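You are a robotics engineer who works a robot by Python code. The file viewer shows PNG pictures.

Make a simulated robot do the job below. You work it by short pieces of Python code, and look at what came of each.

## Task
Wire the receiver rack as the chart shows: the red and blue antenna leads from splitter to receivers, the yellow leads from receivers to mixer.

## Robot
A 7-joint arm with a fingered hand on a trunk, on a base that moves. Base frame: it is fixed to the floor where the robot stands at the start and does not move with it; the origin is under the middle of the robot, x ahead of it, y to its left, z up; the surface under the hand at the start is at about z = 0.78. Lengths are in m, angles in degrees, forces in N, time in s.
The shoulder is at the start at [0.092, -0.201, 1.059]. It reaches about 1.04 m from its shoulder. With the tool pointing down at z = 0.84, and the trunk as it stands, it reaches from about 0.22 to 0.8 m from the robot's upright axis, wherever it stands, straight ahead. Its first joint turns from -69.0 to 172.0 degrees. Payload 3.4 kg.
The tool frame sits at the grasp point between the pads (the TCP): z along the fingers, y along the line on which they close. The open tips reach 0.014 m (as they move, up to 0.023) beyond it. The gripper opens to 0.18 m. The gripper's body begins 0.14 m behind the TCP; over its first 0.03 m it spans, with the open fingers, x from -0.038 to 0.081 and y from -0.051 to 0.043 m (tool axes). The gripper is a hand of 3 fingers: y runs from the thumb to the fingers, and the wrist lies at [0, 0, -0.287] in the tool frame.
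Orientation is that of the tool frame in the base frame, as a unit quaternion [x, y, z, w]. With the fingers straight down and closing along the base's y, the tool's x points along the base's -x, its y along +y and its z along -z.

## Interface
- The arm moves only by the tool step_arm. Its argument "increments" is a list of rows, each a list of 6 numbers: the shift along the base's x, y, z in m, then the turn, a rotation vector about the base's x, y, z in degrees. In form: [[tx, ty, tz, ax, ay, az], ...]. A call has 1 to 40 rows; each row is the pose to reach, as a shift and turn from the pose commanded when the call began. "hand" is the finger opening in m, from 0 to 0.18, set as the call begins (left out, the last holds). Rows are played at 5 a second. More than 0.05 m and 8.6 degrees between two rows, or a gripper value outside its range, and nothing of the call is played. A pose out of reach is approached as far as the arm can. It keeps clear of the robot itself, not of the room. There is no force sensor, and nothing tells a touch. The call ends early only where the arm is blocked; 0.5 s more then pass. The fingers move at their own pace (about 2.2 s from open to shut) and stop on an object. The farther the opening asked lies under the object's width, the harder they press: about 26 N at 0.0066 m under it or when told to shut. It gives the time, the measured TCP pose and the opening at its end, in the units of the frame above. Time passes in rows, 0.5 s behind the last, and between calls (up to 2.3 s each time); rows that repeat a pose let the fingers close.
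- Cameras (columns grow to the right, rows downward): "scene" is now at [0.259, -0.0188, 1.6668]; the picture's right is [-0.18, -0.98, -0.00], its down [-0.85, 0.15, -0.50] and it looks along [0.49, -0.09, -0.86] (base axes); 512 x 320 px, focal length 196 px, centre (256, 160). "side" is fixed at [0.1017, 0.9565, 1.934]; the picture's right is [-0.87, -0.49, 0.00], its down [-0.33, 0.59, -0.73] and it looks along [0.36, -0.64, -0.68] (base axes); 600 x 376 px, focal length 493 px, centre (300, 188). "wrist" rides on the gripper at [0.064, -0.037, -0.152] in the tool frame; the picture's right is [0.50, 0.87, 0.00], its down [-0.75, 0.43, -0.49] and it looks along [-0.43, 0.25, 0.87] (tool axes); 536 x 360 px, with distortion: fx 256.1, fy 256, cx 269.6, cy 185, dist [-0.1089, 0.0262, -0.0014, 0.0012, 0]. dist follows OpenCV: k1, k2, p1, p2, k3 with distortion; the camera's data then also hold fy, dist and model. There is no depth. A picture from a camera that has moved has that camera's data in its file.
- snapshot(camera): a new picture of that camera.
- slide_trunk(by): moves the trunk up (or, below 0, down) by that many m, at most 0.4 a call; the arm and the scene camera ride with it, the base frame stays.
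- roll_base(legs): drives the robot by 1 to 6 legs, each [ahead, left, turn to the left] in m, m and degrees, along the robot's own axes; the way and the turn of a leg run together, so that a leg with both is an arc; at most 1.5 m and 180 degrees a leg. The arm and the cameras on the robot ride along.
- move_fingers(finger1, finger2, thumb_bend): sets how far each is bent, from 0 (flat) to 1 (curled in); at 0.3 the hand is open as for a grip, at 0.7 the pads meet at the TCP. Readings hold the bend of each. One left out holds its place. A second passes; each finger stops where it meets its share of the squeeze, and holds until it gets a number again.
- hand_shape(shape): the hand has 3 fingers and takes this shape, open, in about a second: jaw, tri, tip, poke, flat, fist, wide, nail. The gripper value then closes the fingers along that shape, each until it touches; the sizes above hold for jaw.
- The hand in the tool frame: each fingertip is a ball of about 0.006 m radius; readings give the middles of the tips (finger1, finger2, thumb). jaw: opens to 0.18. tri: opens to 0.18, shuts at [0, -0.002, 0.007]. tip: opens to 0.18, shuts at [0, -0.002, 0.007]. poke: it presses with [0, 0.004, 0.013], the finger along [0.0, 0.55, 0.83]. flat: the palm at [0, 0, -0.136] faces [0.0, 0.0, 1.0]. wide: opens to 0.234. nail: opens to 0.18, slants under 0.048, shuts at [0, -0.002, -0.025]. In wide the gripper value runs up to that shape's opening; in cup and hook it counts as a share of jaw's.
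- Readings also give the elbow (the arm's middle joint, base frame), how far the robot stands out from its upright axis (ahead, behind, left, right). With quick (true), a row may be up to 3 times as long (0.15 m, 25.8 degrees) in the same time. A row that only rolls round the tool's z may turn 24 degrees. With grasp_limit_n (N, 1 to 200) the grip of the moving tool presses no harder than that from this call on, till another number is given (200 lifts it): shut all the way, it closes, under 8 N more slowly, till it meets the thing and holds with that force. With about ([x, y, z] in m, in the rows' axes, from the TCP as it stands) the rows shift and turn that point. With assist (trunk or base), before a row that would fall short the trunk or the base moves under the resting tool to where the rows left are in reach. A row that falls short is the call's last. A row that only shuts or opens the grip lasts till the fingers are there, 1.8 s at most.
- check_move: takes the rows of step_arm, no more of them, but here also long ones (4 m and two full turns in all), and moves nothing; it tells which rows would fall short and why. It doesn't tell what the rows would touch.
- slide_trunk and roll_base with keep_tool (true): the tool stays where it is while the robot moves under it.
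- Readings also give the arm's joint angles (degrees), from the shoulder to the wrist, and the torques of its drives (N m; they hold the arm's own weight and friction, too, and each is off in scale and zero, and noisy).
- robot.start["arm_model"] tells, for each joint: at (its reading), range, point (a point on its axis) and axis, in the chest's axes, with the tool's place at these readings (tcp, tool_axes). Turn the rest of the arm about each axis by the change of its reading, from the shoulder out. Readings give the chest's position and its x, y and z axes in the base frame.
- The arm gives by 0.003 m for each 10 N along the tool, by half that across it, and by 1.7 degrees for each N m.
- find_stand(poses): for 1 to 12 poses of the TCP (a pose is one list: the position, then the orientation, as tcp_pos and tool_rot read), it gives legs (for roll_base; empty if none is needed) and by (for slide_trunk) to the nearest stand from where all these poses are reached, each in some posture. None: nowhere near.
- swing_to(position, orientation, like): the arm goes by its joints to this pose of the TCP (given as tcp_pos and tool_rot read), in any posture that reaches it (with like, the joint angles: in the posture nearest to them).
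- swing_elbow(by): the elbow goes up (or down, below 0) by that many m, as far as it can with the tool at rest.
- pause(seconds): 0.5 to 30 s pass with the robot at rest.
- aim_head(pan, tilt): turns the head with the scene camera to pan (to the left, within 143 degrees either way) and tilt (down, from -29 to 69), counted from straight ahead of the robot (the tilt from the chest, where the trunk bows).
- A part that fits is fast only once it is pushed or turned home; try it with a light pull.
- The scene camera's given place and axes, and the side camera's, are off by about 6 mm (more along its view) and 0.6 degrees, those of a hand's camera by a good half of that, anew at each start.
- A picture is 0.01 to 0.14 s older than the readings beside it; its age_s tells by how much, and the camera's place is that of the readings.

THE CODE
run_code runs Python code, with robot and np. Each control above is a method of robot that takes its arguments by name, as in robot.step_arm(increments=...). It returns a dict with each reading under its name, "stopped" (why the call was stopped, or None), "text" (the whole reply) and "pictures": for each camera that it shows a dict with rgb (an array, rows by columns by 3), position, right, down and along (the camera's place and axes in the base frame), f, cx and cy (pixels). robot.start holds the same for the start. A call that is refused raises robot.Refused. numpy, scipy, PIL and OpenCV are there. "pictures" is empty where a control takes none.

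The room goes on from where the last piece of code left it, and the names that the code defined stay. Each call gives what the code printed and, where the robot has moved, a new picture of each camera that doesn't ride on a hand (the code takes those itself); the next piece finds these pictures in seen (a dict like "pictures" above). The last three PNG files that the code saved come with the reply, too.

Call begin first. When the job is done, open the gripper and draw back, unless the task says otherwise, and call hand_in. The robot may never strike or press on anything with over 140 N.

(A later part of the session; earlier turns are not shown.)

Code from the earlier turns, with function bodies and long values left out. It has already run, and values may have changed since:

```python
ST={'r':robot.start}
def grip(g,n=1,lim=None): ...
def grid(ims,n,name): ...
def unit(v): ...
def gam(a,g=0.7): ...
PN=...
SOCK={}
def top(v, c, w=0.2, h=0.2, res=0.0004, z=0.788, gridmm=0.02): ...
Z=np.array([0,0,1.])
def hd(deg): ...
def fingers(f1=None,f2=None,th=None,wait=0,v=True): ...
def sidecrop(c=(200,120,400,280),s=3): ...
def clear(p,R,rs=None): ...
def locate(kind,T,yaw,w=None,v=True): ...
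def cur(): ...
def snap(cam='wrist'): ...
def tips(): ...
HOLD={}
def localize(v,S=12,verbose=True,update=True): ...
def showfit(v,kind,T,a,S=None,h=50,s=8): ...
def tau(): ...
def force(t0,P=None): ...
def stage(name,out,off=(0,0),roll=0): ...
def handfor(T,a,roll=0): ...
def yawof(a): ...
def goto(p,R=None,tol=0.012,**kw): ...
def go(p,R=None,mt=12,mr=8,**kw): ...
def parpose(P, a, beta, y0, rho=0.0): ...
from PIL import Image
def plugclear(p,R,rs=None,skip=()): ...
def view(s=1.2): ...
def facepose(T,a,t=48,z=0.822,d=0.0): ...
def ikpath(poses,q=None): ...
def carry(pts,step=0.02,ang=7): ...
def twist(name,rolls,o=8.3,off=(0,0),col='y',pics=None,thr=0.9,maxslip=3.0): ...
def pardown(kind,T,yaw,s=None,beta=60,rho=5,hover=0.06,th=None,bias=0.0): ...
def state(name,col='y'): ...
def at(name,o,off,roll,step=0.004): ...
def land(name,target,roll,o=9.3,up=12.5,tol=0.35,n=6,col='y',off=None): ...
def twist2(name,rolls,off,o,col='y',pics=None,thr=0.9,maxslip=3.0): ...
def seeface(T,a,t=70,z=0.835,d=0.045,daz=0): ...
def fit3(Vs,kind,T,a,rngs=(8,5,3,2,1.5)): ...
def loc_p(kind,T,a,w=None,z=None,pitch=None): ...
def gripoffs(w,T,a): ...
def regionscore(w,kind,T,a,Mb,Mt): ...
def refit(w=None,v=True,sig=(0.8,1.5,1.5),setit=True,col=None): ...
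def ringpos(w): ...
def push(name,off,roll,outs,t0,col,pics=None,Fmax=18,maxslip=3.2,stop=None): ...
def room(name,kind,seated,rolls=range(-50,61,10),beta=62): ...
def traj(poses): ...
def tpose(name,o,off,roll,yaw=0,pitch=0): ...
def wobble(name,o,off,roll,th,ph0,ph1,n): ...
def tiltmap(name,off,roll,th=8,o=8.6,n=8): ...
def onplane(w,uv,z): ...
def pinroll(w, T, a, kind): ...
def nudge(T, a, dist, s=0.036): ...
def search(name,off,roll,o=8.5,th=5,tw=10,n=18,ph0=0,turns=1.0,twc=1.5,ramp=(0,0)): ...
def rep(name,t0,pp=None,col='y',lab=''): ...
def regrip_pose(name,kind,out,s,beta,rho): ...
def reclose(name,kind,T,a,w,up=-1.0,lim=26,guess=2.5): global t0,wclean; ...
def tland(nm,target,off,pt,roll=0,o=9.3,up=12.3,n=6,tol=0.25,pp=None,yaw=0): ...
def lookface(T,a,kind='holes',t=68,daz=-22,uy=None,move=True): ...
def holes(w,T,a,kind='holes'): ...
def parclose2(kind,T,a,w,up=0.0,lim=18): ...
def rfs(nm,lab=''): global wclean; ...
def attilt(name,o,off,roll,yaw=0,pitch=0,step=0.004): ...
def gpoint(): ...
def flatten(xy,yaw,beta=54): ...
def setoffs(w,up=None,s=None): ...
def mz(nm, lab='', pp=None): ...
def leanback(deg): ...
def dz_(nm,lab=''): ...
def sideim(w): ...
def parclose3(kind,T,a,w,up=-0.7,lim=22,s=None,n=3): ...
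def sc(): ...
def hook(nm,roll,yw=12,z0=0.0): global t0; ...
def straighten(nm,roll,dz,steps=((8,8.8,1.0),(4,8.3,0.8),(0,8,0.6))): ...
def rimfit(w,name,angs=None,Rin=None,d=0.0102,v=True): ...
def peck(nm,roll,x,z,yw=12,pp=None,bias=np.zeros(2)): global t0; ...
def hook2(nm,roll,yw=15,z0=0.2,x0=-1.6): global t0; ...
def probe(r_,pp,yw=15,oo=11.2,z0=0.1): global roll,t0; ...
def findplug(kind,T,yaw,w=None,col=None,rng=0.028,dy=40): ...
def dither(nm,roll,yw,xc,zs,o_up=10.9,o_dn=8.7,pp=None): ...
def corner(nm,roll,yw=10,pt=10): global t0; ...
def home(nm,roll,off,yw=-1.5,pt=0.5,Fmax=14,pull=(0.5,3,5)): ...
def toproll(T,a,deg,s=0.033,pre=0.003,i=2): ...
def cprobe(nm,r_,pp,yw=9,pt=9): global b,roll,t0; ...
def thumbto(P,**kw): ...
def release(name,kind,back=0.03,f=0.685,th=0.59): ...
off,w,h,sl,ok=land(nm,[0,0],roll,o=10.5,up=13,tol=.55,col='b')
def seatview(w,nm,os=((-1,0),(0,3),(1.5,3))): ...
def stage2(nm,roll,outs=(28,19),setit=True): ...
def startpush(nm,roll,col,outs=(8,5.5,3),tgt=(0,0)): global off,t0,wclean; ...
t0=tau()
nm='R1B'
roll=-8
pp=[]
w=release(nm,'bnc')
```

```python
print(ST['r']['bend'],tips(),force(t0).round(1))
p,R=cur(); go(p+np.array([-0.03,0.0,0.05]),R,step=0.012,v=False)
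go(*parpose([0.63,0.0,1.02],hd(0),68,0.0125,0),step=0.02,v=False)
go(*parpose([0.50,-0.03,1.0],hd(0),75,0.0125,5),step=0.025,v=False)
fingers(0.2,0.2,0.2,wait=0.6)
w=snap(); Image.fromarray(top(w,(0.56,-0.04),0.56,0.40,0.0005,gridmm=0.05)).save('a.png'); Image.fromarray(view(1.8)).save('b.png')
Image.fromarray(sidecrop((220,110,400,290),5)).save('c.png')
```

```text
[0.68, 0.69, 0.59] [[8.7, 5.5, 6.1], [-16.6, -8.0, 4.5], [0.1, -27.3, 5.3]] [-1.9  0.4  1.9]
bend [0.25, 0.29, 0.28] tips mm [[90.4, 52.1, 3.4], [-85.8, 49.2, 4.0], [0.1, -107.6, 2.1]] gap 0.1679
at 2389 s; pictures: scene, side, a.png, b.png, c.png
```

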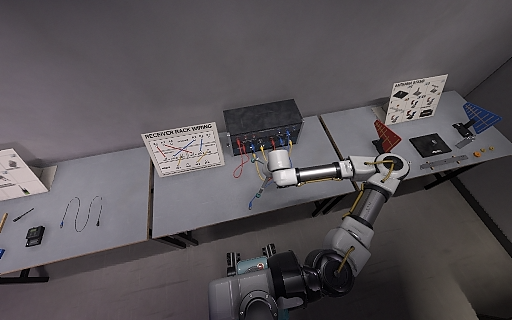

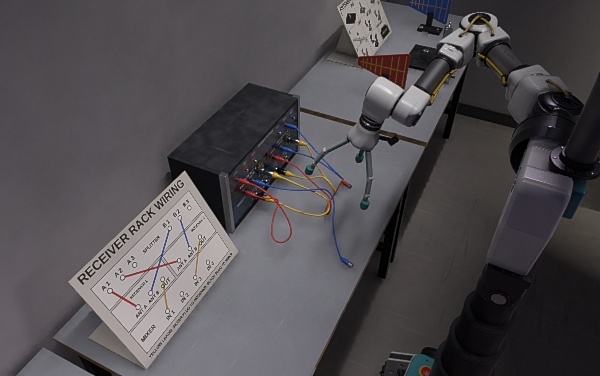

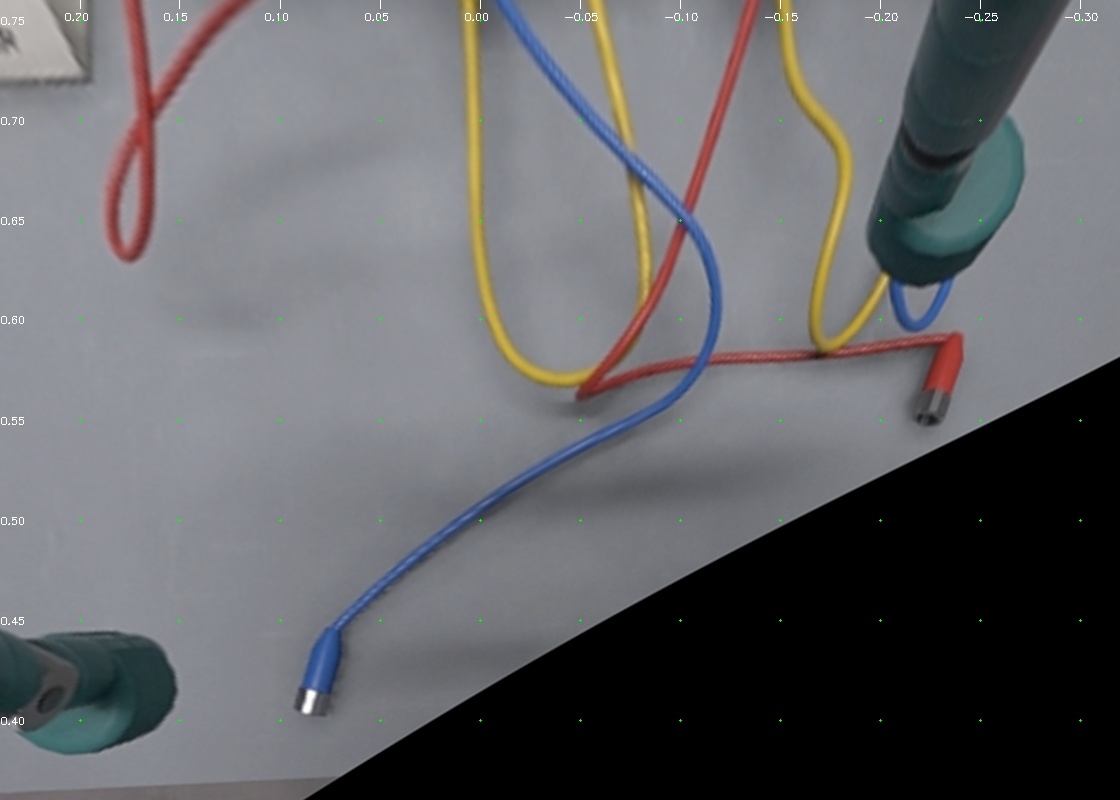

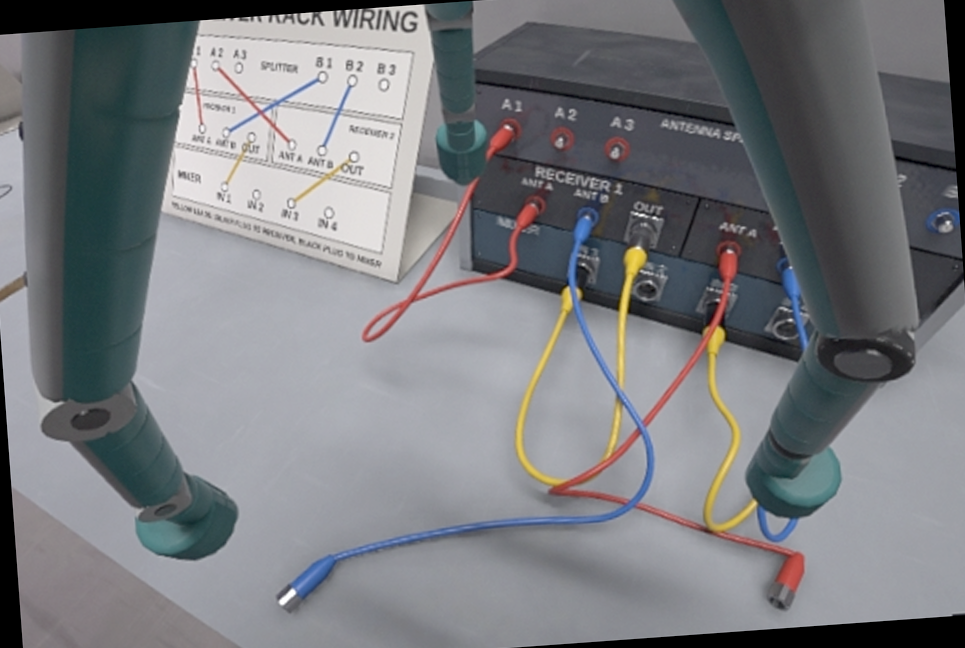

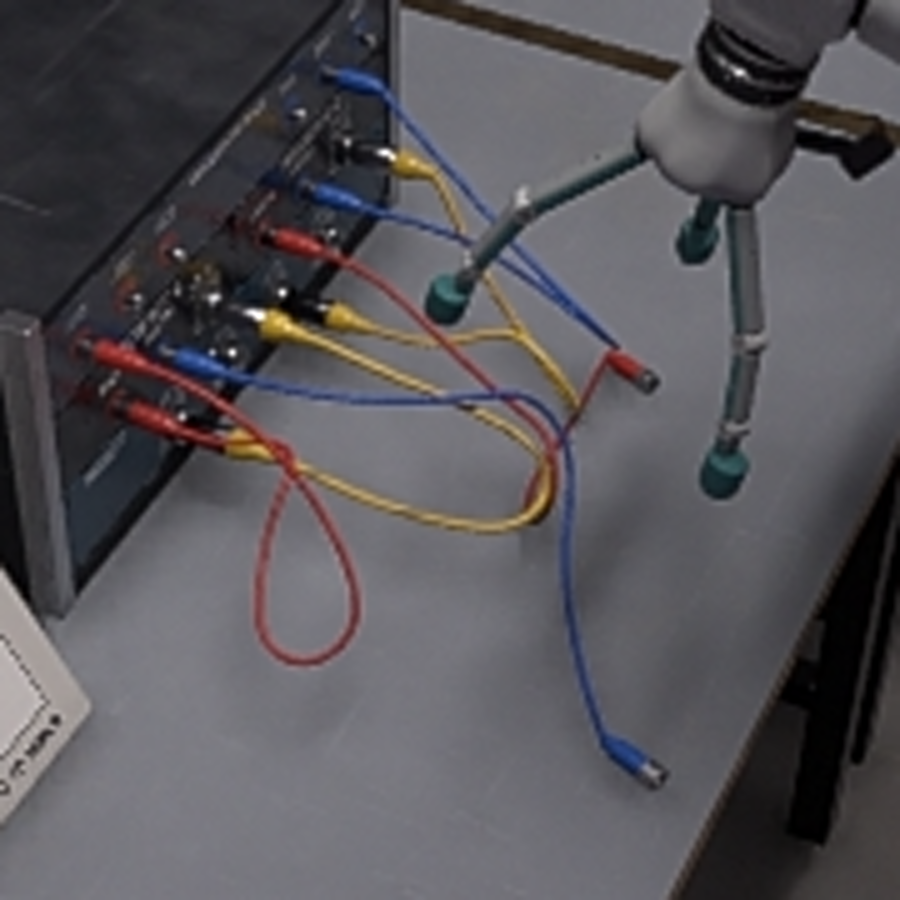

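```python
grip(0.03,3); fingers(0.705,0.705,0.575,wait=0.5)
go(*parpose([0.45,0.02,0.93],hd(-70),70,0.0125,5),step=0.025,v=False)
go(*parpose([0.43,0.075,0.85],hd(-155),72,0.0125,6),step=0.02,v=False)
T,a,w=locate('bnc',[0.407,0.084],166); print(ST['r']['joint angles'])
rt=unit(np.cross(a,Z)); P=T-a*0.009+rt*0.019
thumbto([P[0],P[1],0.81],step=0.008); w1=snap(); t0=tau()
thumbto([P[0],P[1],0.7892],step=0.004); print(force(t0).round(1))
thumbto([P[0]-0.003,P[1]-0.033,0.7892],step=0.003); w2=snap()
grid([top(w,(0.43,0.07),0.16,0.16,0.00033,z=0.786) for w in (w1,w2)],2,'a.png')
```

```text
bend [0.7, 0.7, 0.57] tips mm [[5.8, 3.1, 8.4], [-6.0, 3.1, 6.4], [0.6, -35.9, 7.1]] gap 0.0245 
bnc tip [0.4054 0.0862 0.7875] yaw 163.8 e 0.14
[72.5, 25.3, -96.3, 109.9, 82.7, -96.4, 153.0]
[-0.2 -0.3  0.3]
at 2405 s; pictures: scene, side, a.png
```

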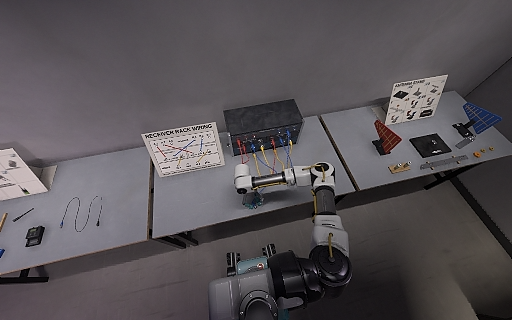

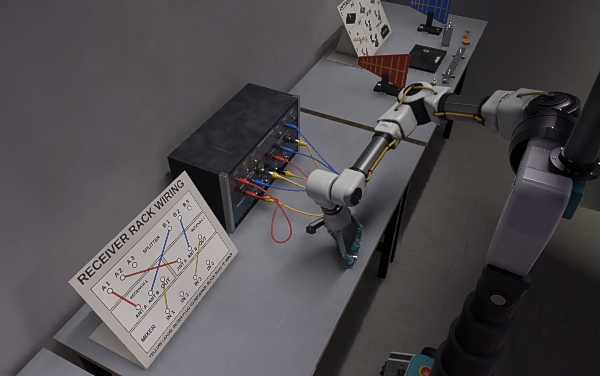

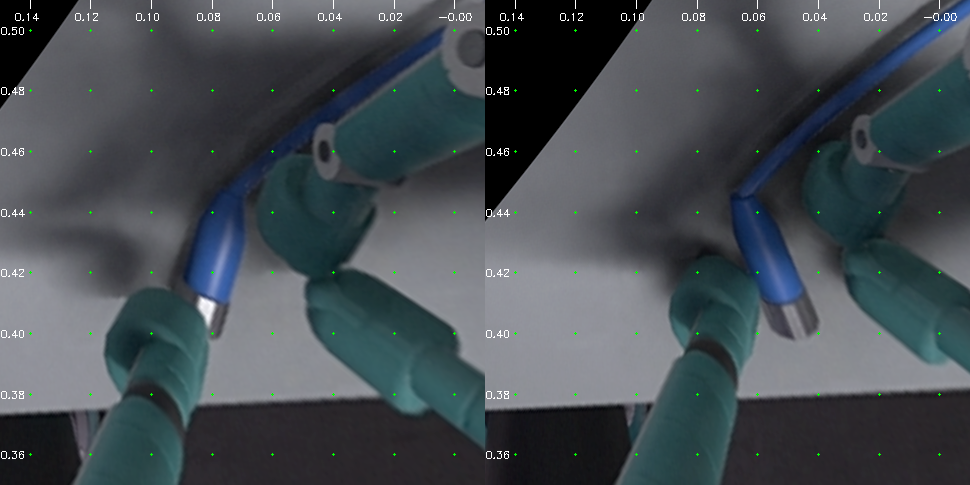

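```python
p,R=cur(); goto(p+np.array([0,0.004,0.001]),R,step=0.003,v=False); goto(p+np.array([0,0.004,0.035]),R,step=0.008,v=False)
T,a,w=locate('bnc',[0.406,0.048],-156)
print(ikpath([parpose(T-a*0.025+Z*0.045,a,62,0.0125,4),parpose(T-a*0.025,a,62,0.0125,4)]))
T,a,w=pardown('bnc',T,yawof(a),beta=62,rho=4,s=0.025,hover=0.045)
grid([showfit(w,'bnc',T,a,None,70,4),sidecrop((220,130,400,290),3)],2,'a.png')
```

```text
bnc tip [0.4068 0.0499 0.7875] yaw -157.3 e 0.19
[([71.0, 23.0, -95.0, 97.0, 91.0, -99.0, 145.0], np.float64(0.0)), ([68.0, 21.0, -98.0, 92.0, 87.0, -96.0, 143.0], np.float64(0.0001))]
bend [0.7, 0.7, 0.58] tips mm [[5.5, 3.6, 7.7], [-6.0, 3.1, 6.4], [0.0, -34.4, 6.3]] gap 0.0226 
bnc tip [0.4067 0.0498 0.7875] yaw -157.4 e 0.15
bnc tip [0.4066 0.0503 0.7875] yaw -157.2 e 0.13
touch at dz -1.0 F -1.0 [ True False False] [[5.2, 2.8, 8.6], [-6.0, 3.1, 6.4], [0.0, -34.4, 6.3]]
bnc tip [0.4079 0.0504 0.7875] yaw -157.2 e 0.16
tips rel. plug (s,right,up): [[29.7, -16.5, -0.4], [18.8, -15.9, 5.5], [23.6, 19.9, -1.3]]
at 2417 s; pictures: scene, side, a.png
```

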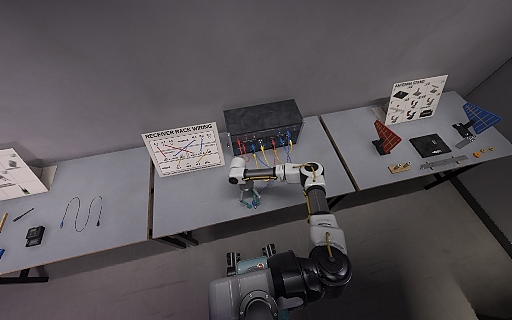

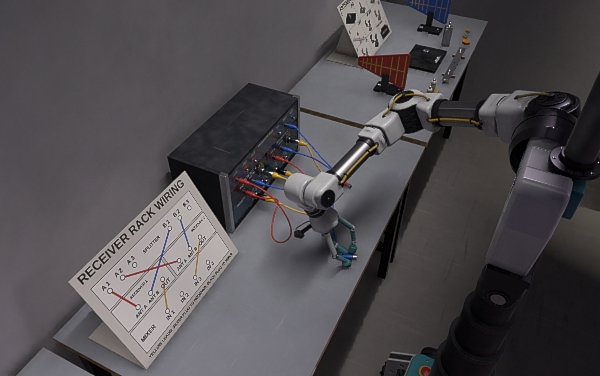

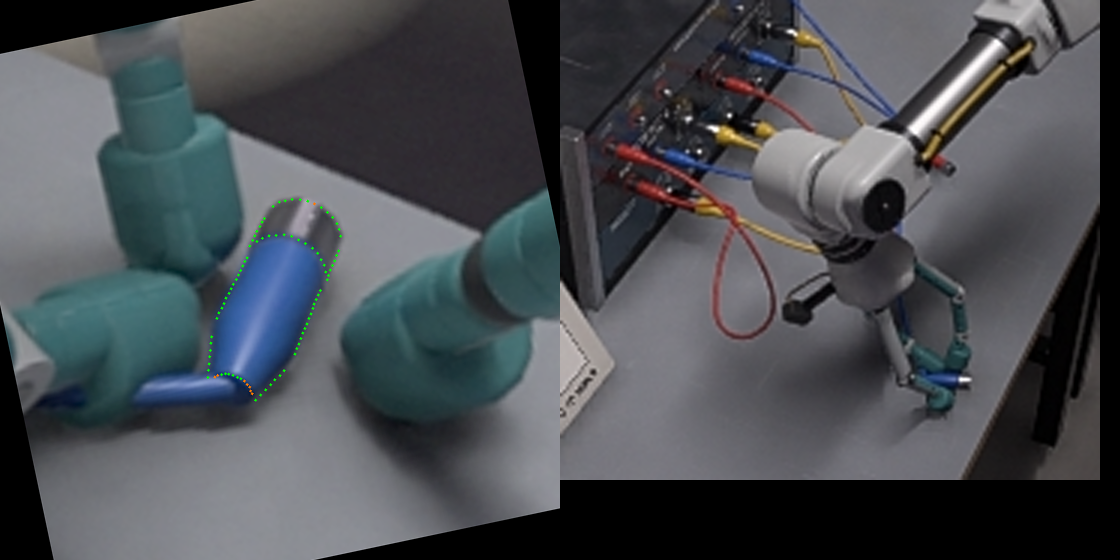

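```python
T,a,w=parclose3('bnc',T,a,w,up=-0.3,lim=20,s=24.5,n=1)
Image.fromarray(showfit(w,'bnc',T,a,None,60,6)).save('a.png'); wpick=w; H0=(HOLD['T'].copy(),HOLD['a'].copy())
```

```text
tips rel. plug (s,right,up): [[29.7, -16.5, -0.4], [18.8, -15.9, 5.5], [23.6, 19.9, -1.3]]
shift right 4.1 up -0.3 fwd -0.6
tips rel. plug (s,right,up): [[30.4, -13.6, -0.8], [19.4, -13.3, 5.2], [24.1, 23.6, -0.6]]
[[4.0, 1.3, 7.4], [-3.3, 0.2, 7.6], [0.1, -20.3, 6.2]]
bnc tip [0.4078 0.0522 0.7875] yaw -157.3 e 0.50
moved right 0.3
tips rel. plug (s,right,up): [[27.2, -12.0, -0.5], [20.6, -10.7, 2.6], [24.2, 9.8, 0.8]]
hold table [-20.6 -10.7  18.9] [-0.883 -0.002  0.469] offs [ 0.8 -0.9 24.1]
refit lat 0.8 up -1.1 s 24.0 dyaw 7.0 dpitch -2.8 | edge-vs-region 2.0 [-19.7 -13.6  19.7] [-0.857 -0.127  0.5  ]
at 2421 s; pictures: scene, side, a.png
```

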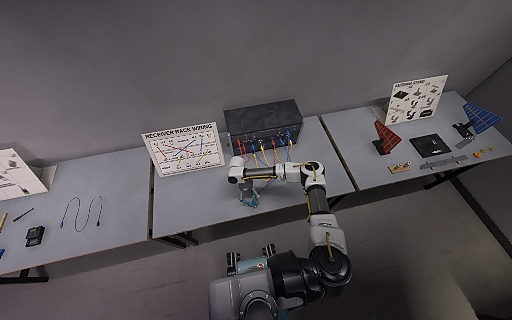

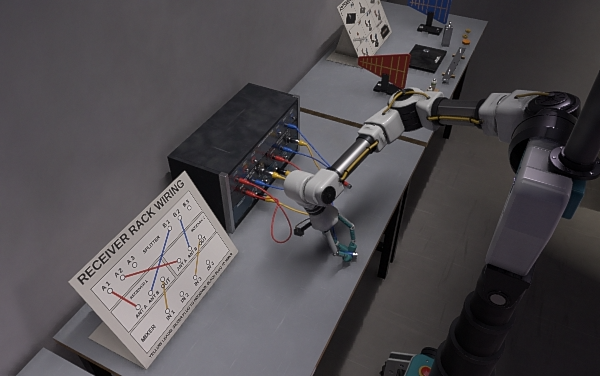

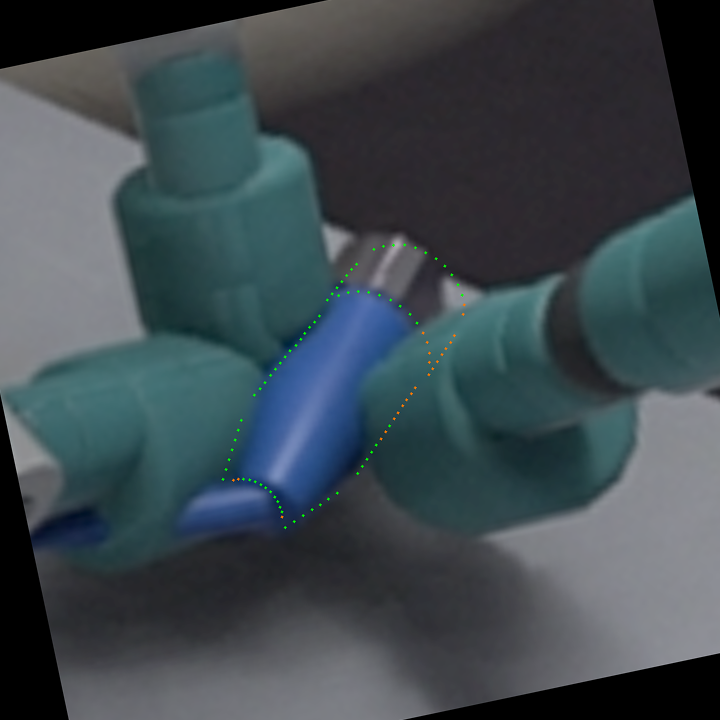

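```python
HOLD['T']=np.array([-20.8,-10.9,19.2])/1000; HOLD['a']=unit(np.array([-0.884,-0.05,0.465]))
carry([([0.45,0.05,0.85],-155),([0.455,0.0,0.93],-152),([0.47,-0.06,0.99],-145)],step=0.012,ang=5); i0=sidecrop((230,100,430,280),3)
T,a,w=refit(sig=(0.5,0.25,0.4))
grid([showfit(w,'bnc',T,a,None,60,4),i0,view(1.2)],3,'a.png')
```

```text
refit lat 0.1 up -1.4 s 24.0 dyaw -0.7 dpitch -0.2 | edge-vs-region 1.2 [-20.3 -10.9  19.4] [-0.883 -0.039  0.469]
at 2427 s; pictures: scene, side, a.png
```

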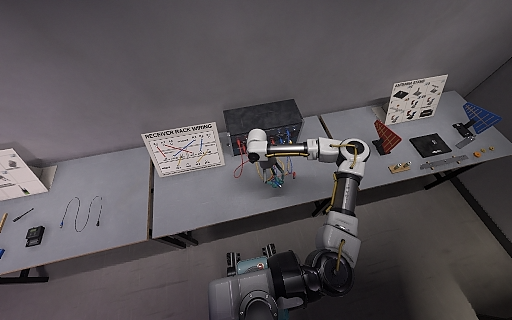

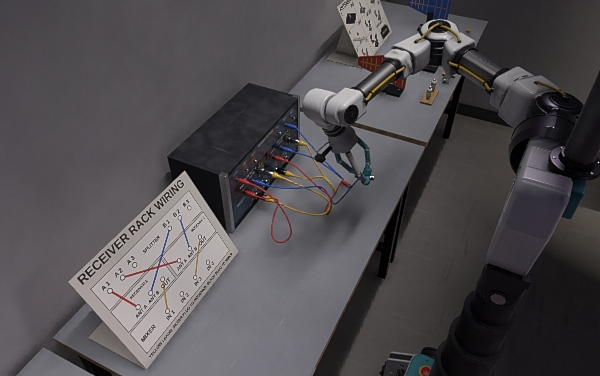

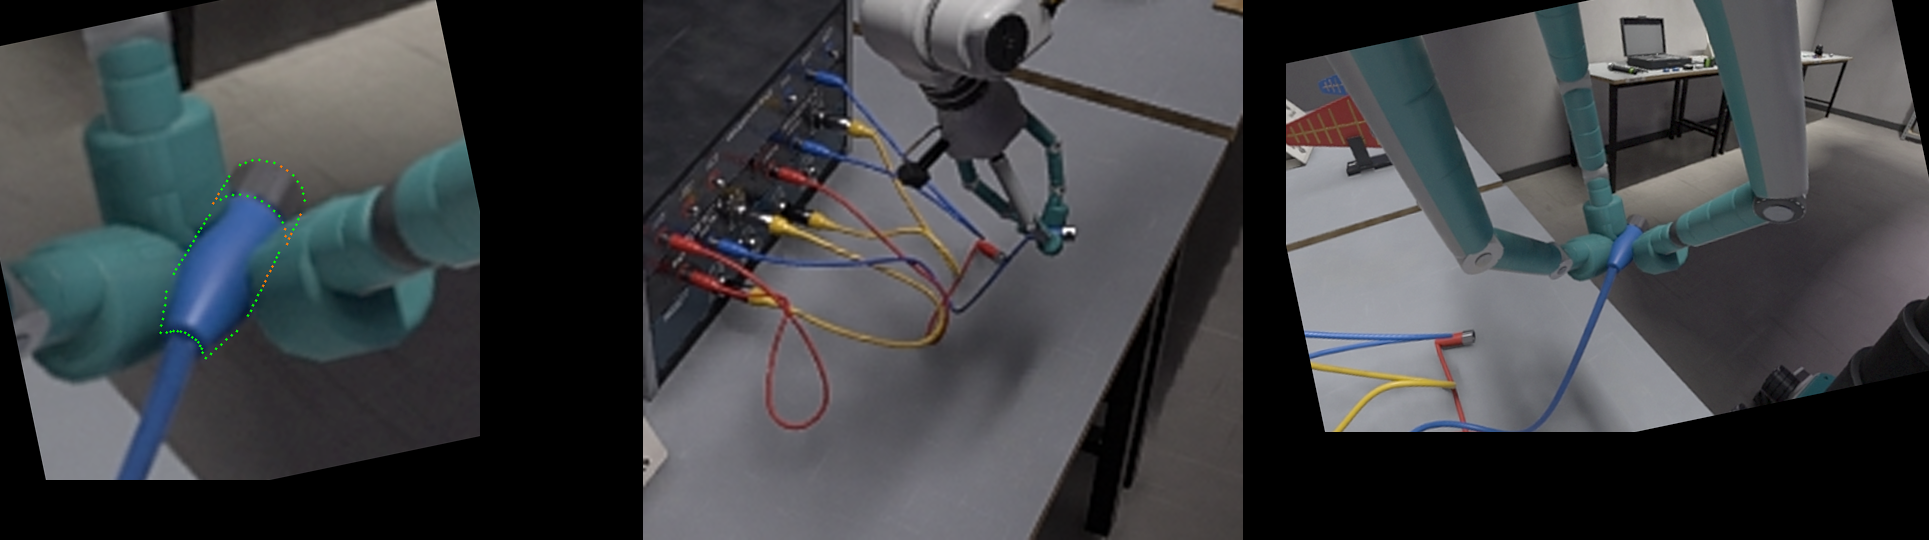

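```python
nm='B1'
carry([([0.50,-0.12,1.0],-105),([0.56,-0.155,1.01],-60)],step=0.012,ang=5); i0=sidecrop((230,100,430,280),3)
carry([([0.62,-0.155,1.0],-20),([0.66,-0.15,0.99],2.6)],step=0.012,ang=5)
w=localize(snap(),S=25)
T,a,w=refit(w,sig=(0.5,0.25,0.4))
grid([showfit(w,'bnc',T,a,None,60,4),i0,view(1.2),sidecrop((230,100,430,280),3)],2,'a.png')
for roll in (-35,-30,-25,-20,-15,-10):
    p,R=handfor(SOCK[nm]+PN*0.001,PN,roll); c=plugclear(p,R); print(roll,{k:c[k] for k in ('B2','R2A','R2B')},clear(p,R)['rack'])
```

```text
labels 17 dp [ 0.5  0.5 -0.4] dr [-0.04  0.2   0.13] rms 0.03
refit lat -0.2 up -1.6 s 23.3 dyaw 1.5 dpitch -1.4 | edge-vs-region 1.0 [-19.3 -11.2  19.8] [-0.87  -0.067  0.488]
-35 {'B2': (np.float64(22.3), 23), 'R2A': (np.float64(52.5), 2), 'R2B': (np.float64(53.9), 1)} (np.float64(4.0), 13)
-30 {'B2': (np.float64(20.5), 24), 'R2A': (np.float64(53.6), 2), 'R2B': (np.float64(55.2), 1)} (np.float64(4.0), 13)
-25 {'B2': (np.float64(18.4), 24), 'R2A': (np.float64(54.8), 2), 'R2B': (np.float64(56.5), 1)} (np.float64(4.0), 13)
-20 {'B2': (np.float64(16.3), 24), 'R2A': (np.float64(56.1), 2), 'R2B': (np.float64(57.8), 1)} (np.float64(4.0), 13)
-15 {'B2': (np.float64(14.4), 24), 'R2A': (np.float64(57.4), 2), 'R2B': (np.float64(59.1), 1)} (np.float64(4.0), 13)
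-10 {'B2': (np.float64(12.5), 24), 'R2A': (np.float64(58.7), 1), 'R2B': (np.float64(60.3), 1)} (np.float64(4.0), 13)
at 2435 s; pictures: scene, side, a.png
```

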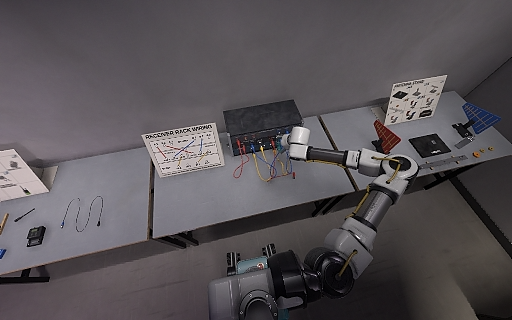

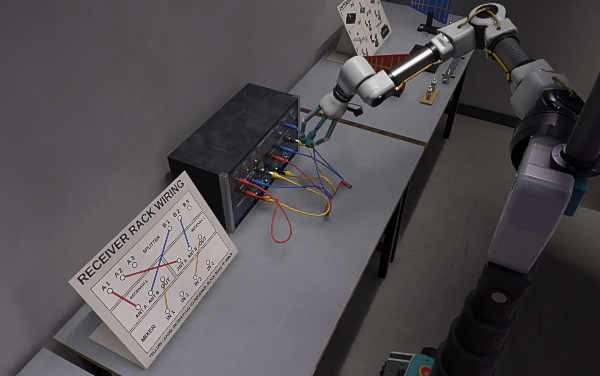

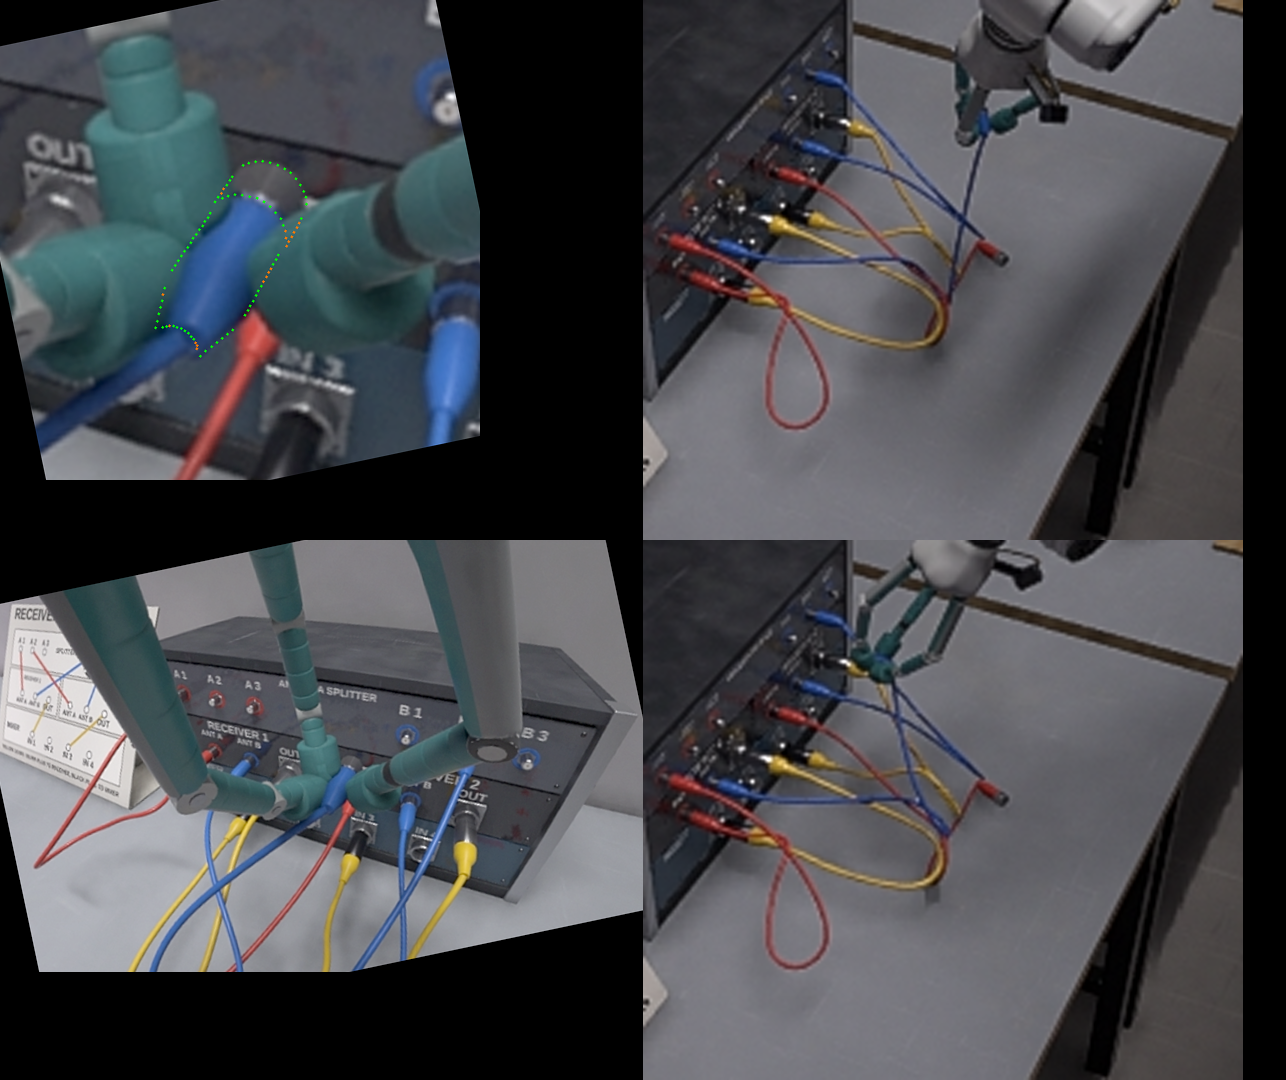

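```python
roll=-22
p,R=handfor(SOCK[nm]-PN*0.055+Z*0.01,PN,roll); print(plugclear(p,R)['B2']); go(p,R,step=0.01,ang=4,v=False)
w=localize(snap(),S=25)
stage2(nm,roll)
Image.fromarray(sidecrop((230,100,430,280),4)).save('c.png')
```

```text
(np.float64(36.5), 23)
labels 13 dp [0.4 0.1 0.1] dr [-0.01 -0.09 -0.26] rms 0.04
refit lat -0.9 up -1.5 s 23.5 dyaw -9.3 dpitch 11.4 | edge-vs-region 3.0 [-19.3 -11.2  19.8] [-0.87  -0.067  0.488]
[-21.3  -6.4  16. ] [-0.942  0.104  0.319]
refit lat -1.0 up -1.4 s 23.8 dyaw -10.2 dpitch -0.0 | edge-vs-region 1.9 [-19.3 -11.2  19.8] [-0.87  -0.067  0.488]
[-19.5  -6.2  20. ] [-0.861  0.108  0.497]
[[4.0, 1.3, 7.4], [-3.3, 0.7, 8.2], [0.1, -20.3, 6.2]]
at 2439 s; pictures: scene, side, a.png, c.png
```

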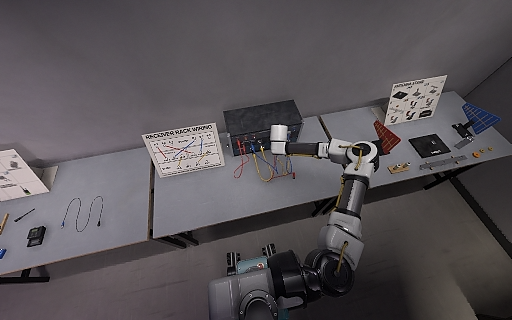

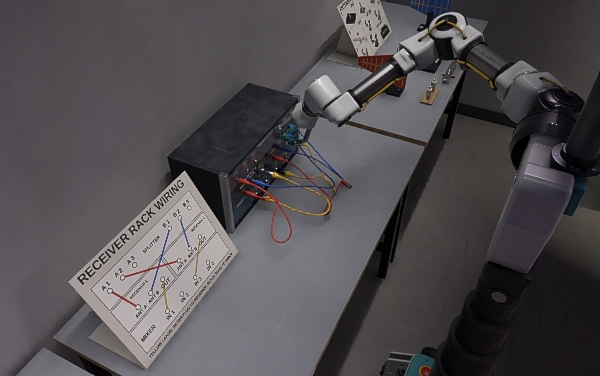

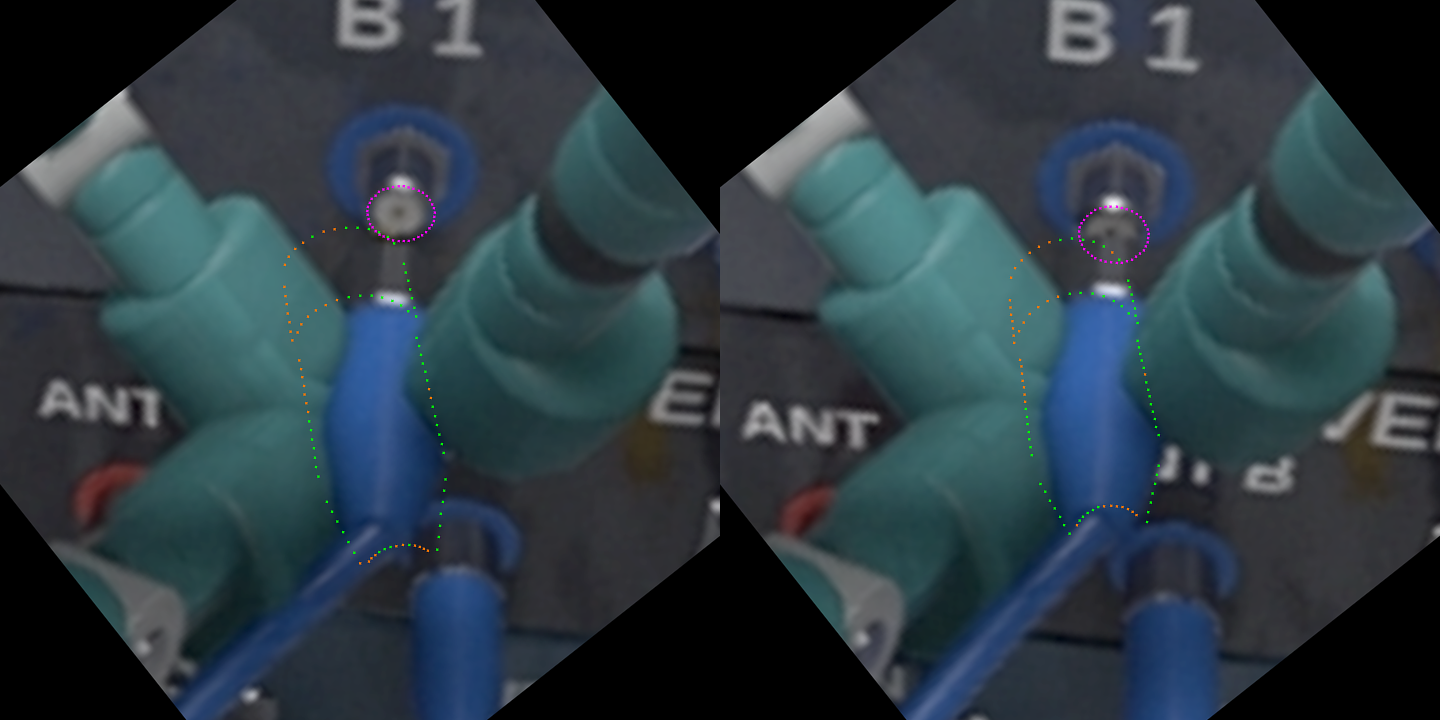

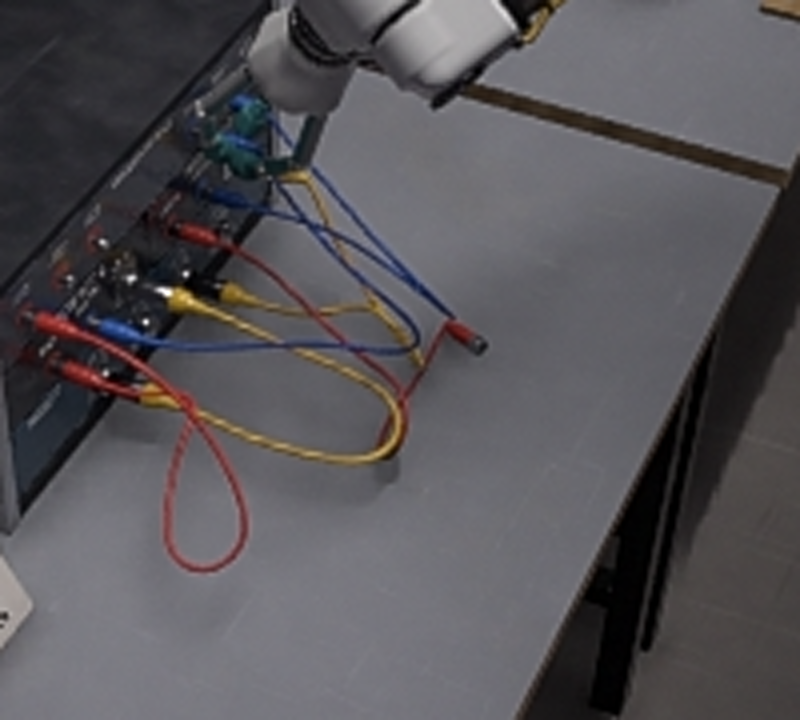

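```python
HOLD['T']=np.array([-19.8,-11.1,19.5])/1000; HOLD['a']=unit(np.array([-0.878,-0.06,0.475]))
w=stage(nm,24,roll=roll)
def showhold(w,h=50,s=8):
    T=w['tcp']+w['R'].apply(HOLD['T']); a=w['R'].apply(HOLD['a']); v=dict(w); v['rgb']=gam(w['rgb'],0.7)
    return showfit(v,'bnc',T,a,SOCK[nm],h,s)
Image.fromarray(showhold(w,50,9)).save('a.png')
```

```text
at 2440 s; pictures: scene, side, a.png
```

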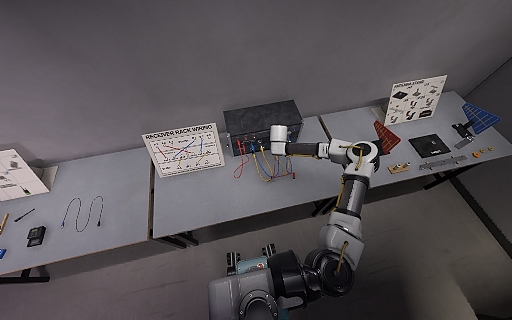

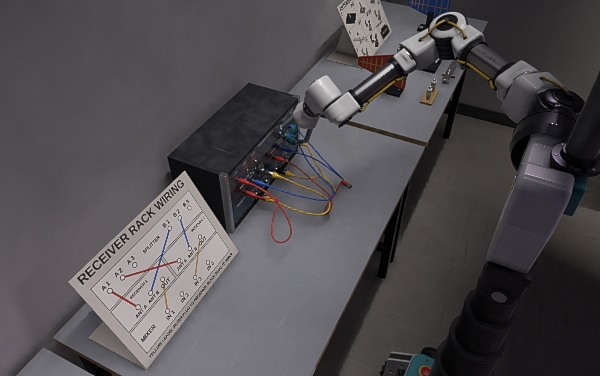

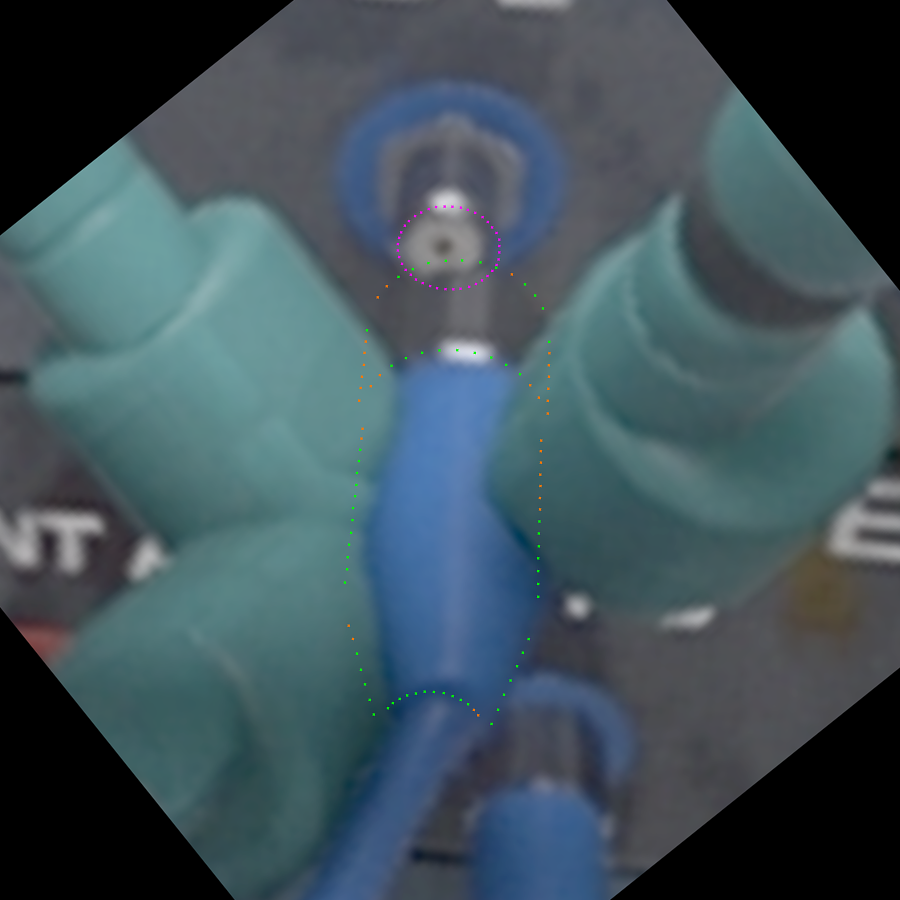

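```python
HOLD['T']=np.array([-19.7,-11.0,19.5])/1000; HOLD['a']=unit(np.array([-0.878,-0.04,0.475]))
startpush(nm,roll,'b')
```

```text
land off [0. 0.] hand [11.1 -0.8  1.3] slip [-0.  -0.1]
land off [ 0.5 -0.9] hand [11.3  0.5  0.2] slip [1.9 0. ]
True [ 2.6 -0.4  0.6]
cmd 8.0 F [ 3.1 -0.5 -0.7] hand [10.4  1.1  0. ] slip [2.6 0.4] out 13.1
cmd 5.5 F [ 3.   0.5 -1.8] hand [7.  0.8 0.8] slip [1.3 0.4] out 8.3
cmd 3.0 F [ 4.9  0.1 -1.8] hand [6.1 0.7 0.5] slip [2.4 0.3] out 8.6
[[4.6, 1.4, 7.4], [-1.3, -0.2, 8.4], [0.2, -18.3, 5.9]]
at 2447 s; pictures: scene, side, a.png
```

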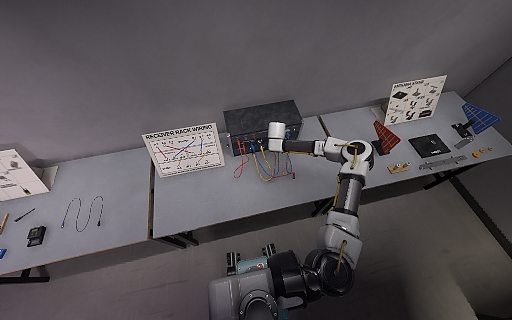

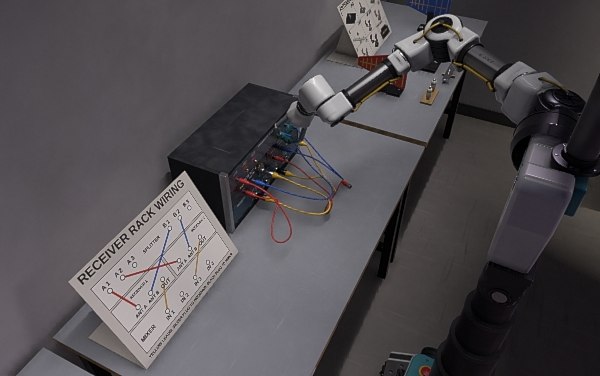

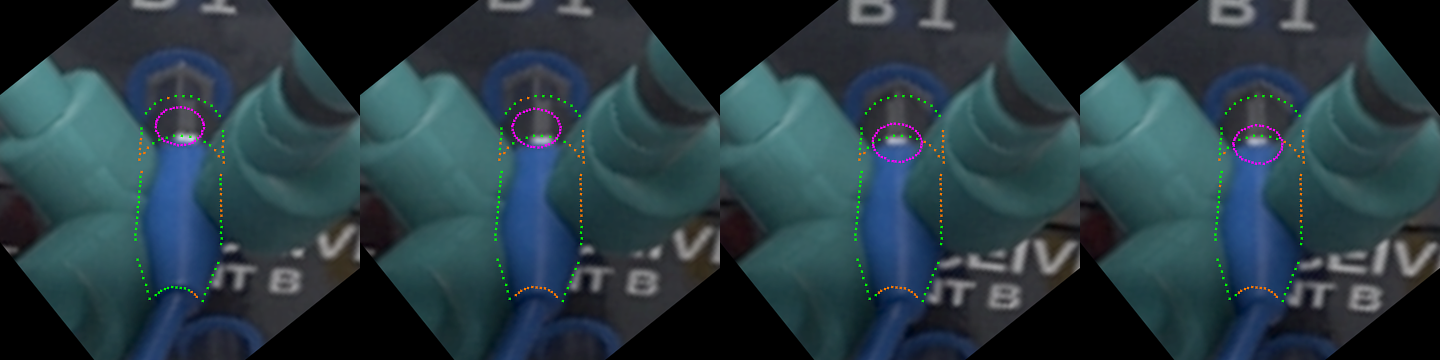

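```python
pp=[]
log=push(nm,off,roll,[0.5,-2],t0,'b',pics=pp,Fmax=11,maxslip=4.5); print(tips())
grid([showhold(w,45,6) for w in pp],3,'c.png')
```

```text
cmd 0.5 F [ 7.1  1.  -2.7] hand [3.7 0.7 0.5] slip [ 1.9 -1.2] out 5.6
cmd -2.0 F [10.1  0.8 -2.6] hand [2.1 1.1 0.6] slip [ 2.9 -1. ] out 5.1
[[6.7, -0.4, 8.9], [-0.3, 0.1, 8.5], [-0.5, -18.9, 5.0]]
at 2449 s; pictures: scene, side, c.png
```

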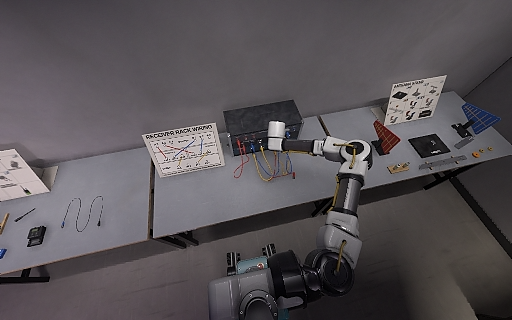

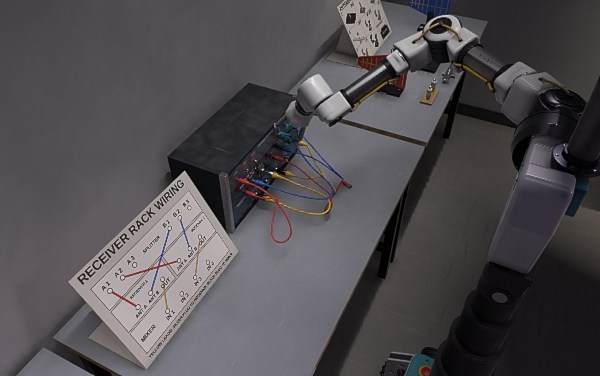

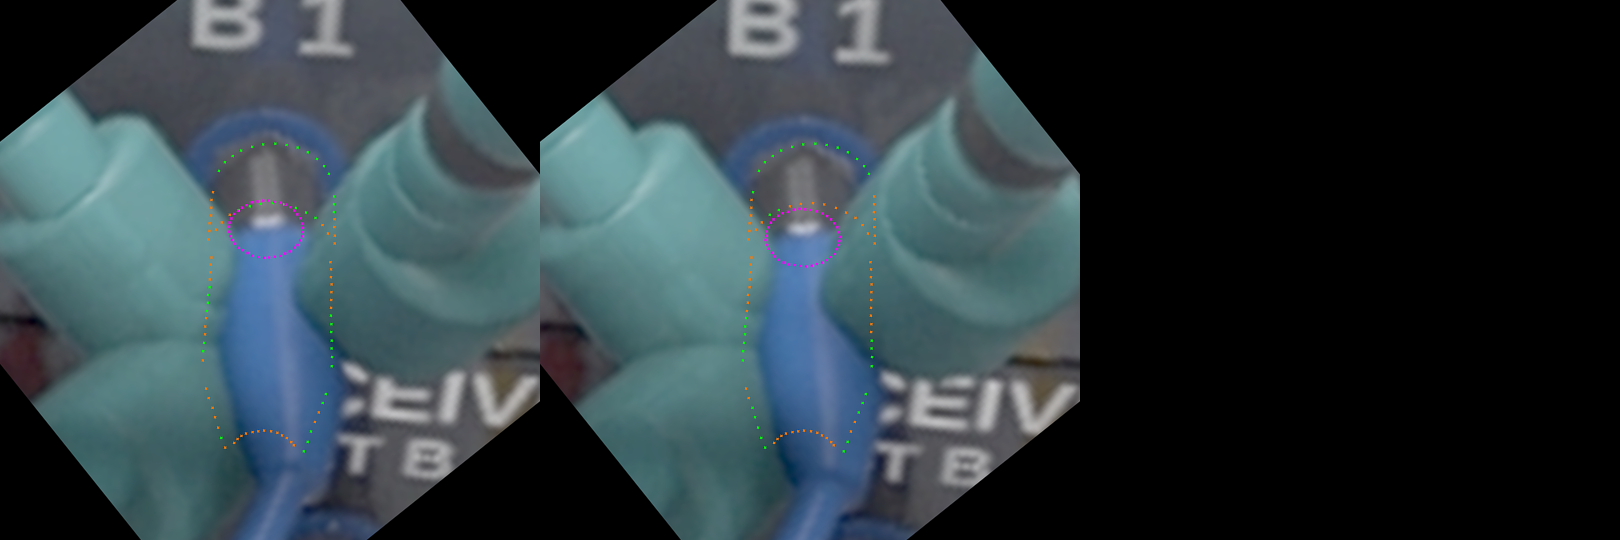

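```python
pp=[]
log=push(nm,off,roll,[-3.8,-5.5],t0,'b',pics=pp,Fmax=13.5,maxslip=5); print(tips())
grid([showhold(w,45,6) for w in pp],2,'c.png')
```

```text
cmd -3.8 F [ 8.6  0.7 -2.9] hand [-0.4  1.   1. ] slip [ 4.7 -0.5] out 4.2
cmd -5.5 F [ 8.   0.1 -2.4] hand [-1.8  0.6  1.2] slip [ 4.6 -0.4] out 2.8
[[5.5, 0.9, 8.1], [-0.3, 0.1, 8.5], [0.5, -17.5, 4.5]]
at 2451 s; pictures: scene, side, c.png
```

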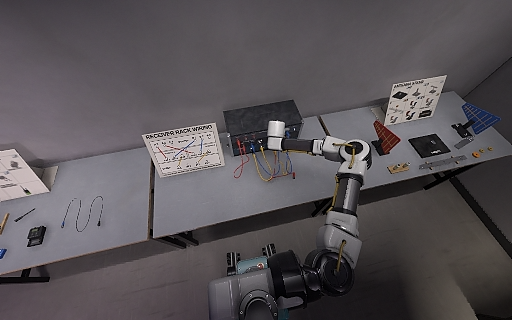

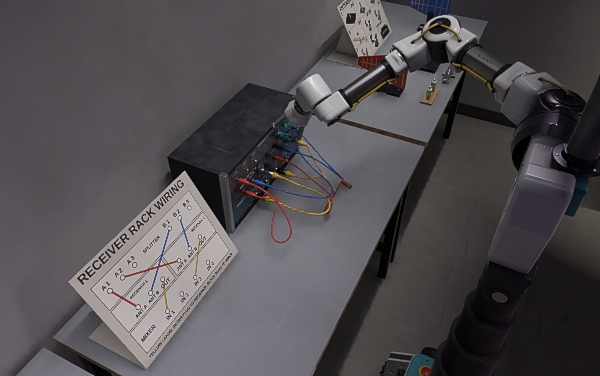

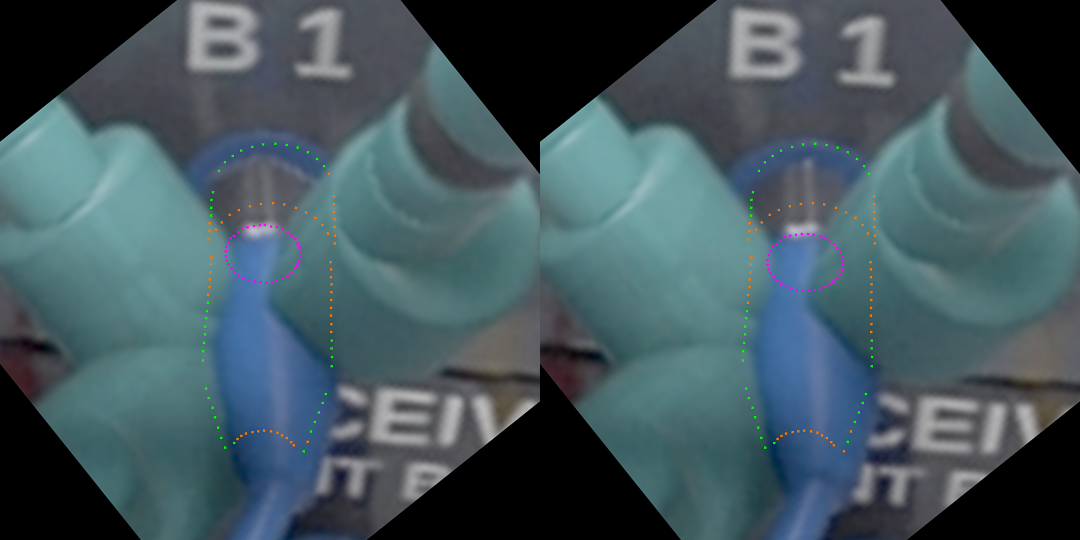

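```python
pp=[]; off=off+np.array([0,-1.2])
log=push(nm,off,roll,[-7,-8.5],t0,'b',pics=pp,Fmax=13,maxslip=7); print(tips())
grid([showhold(w,45,6) for w in pp],2,'c.png')
```

```text
cmd -7.0 F [11.3  0.2 -3.9] hand [-2.2  0.4  1. ] slip [ 4.6 -0.3] out 2.4
cmd -8.5 F [14.5  0.9 -4.5] hand [-2.8  0.4  1.3] slip [ 5.8 -0. ] out 3.0
[[6.3, 0.5, 9.3], [-0.2, 0.3, 7.5], [0.2, -18.5, 3.4]]
at 2452 s; pictures: scene, side, c.png
```

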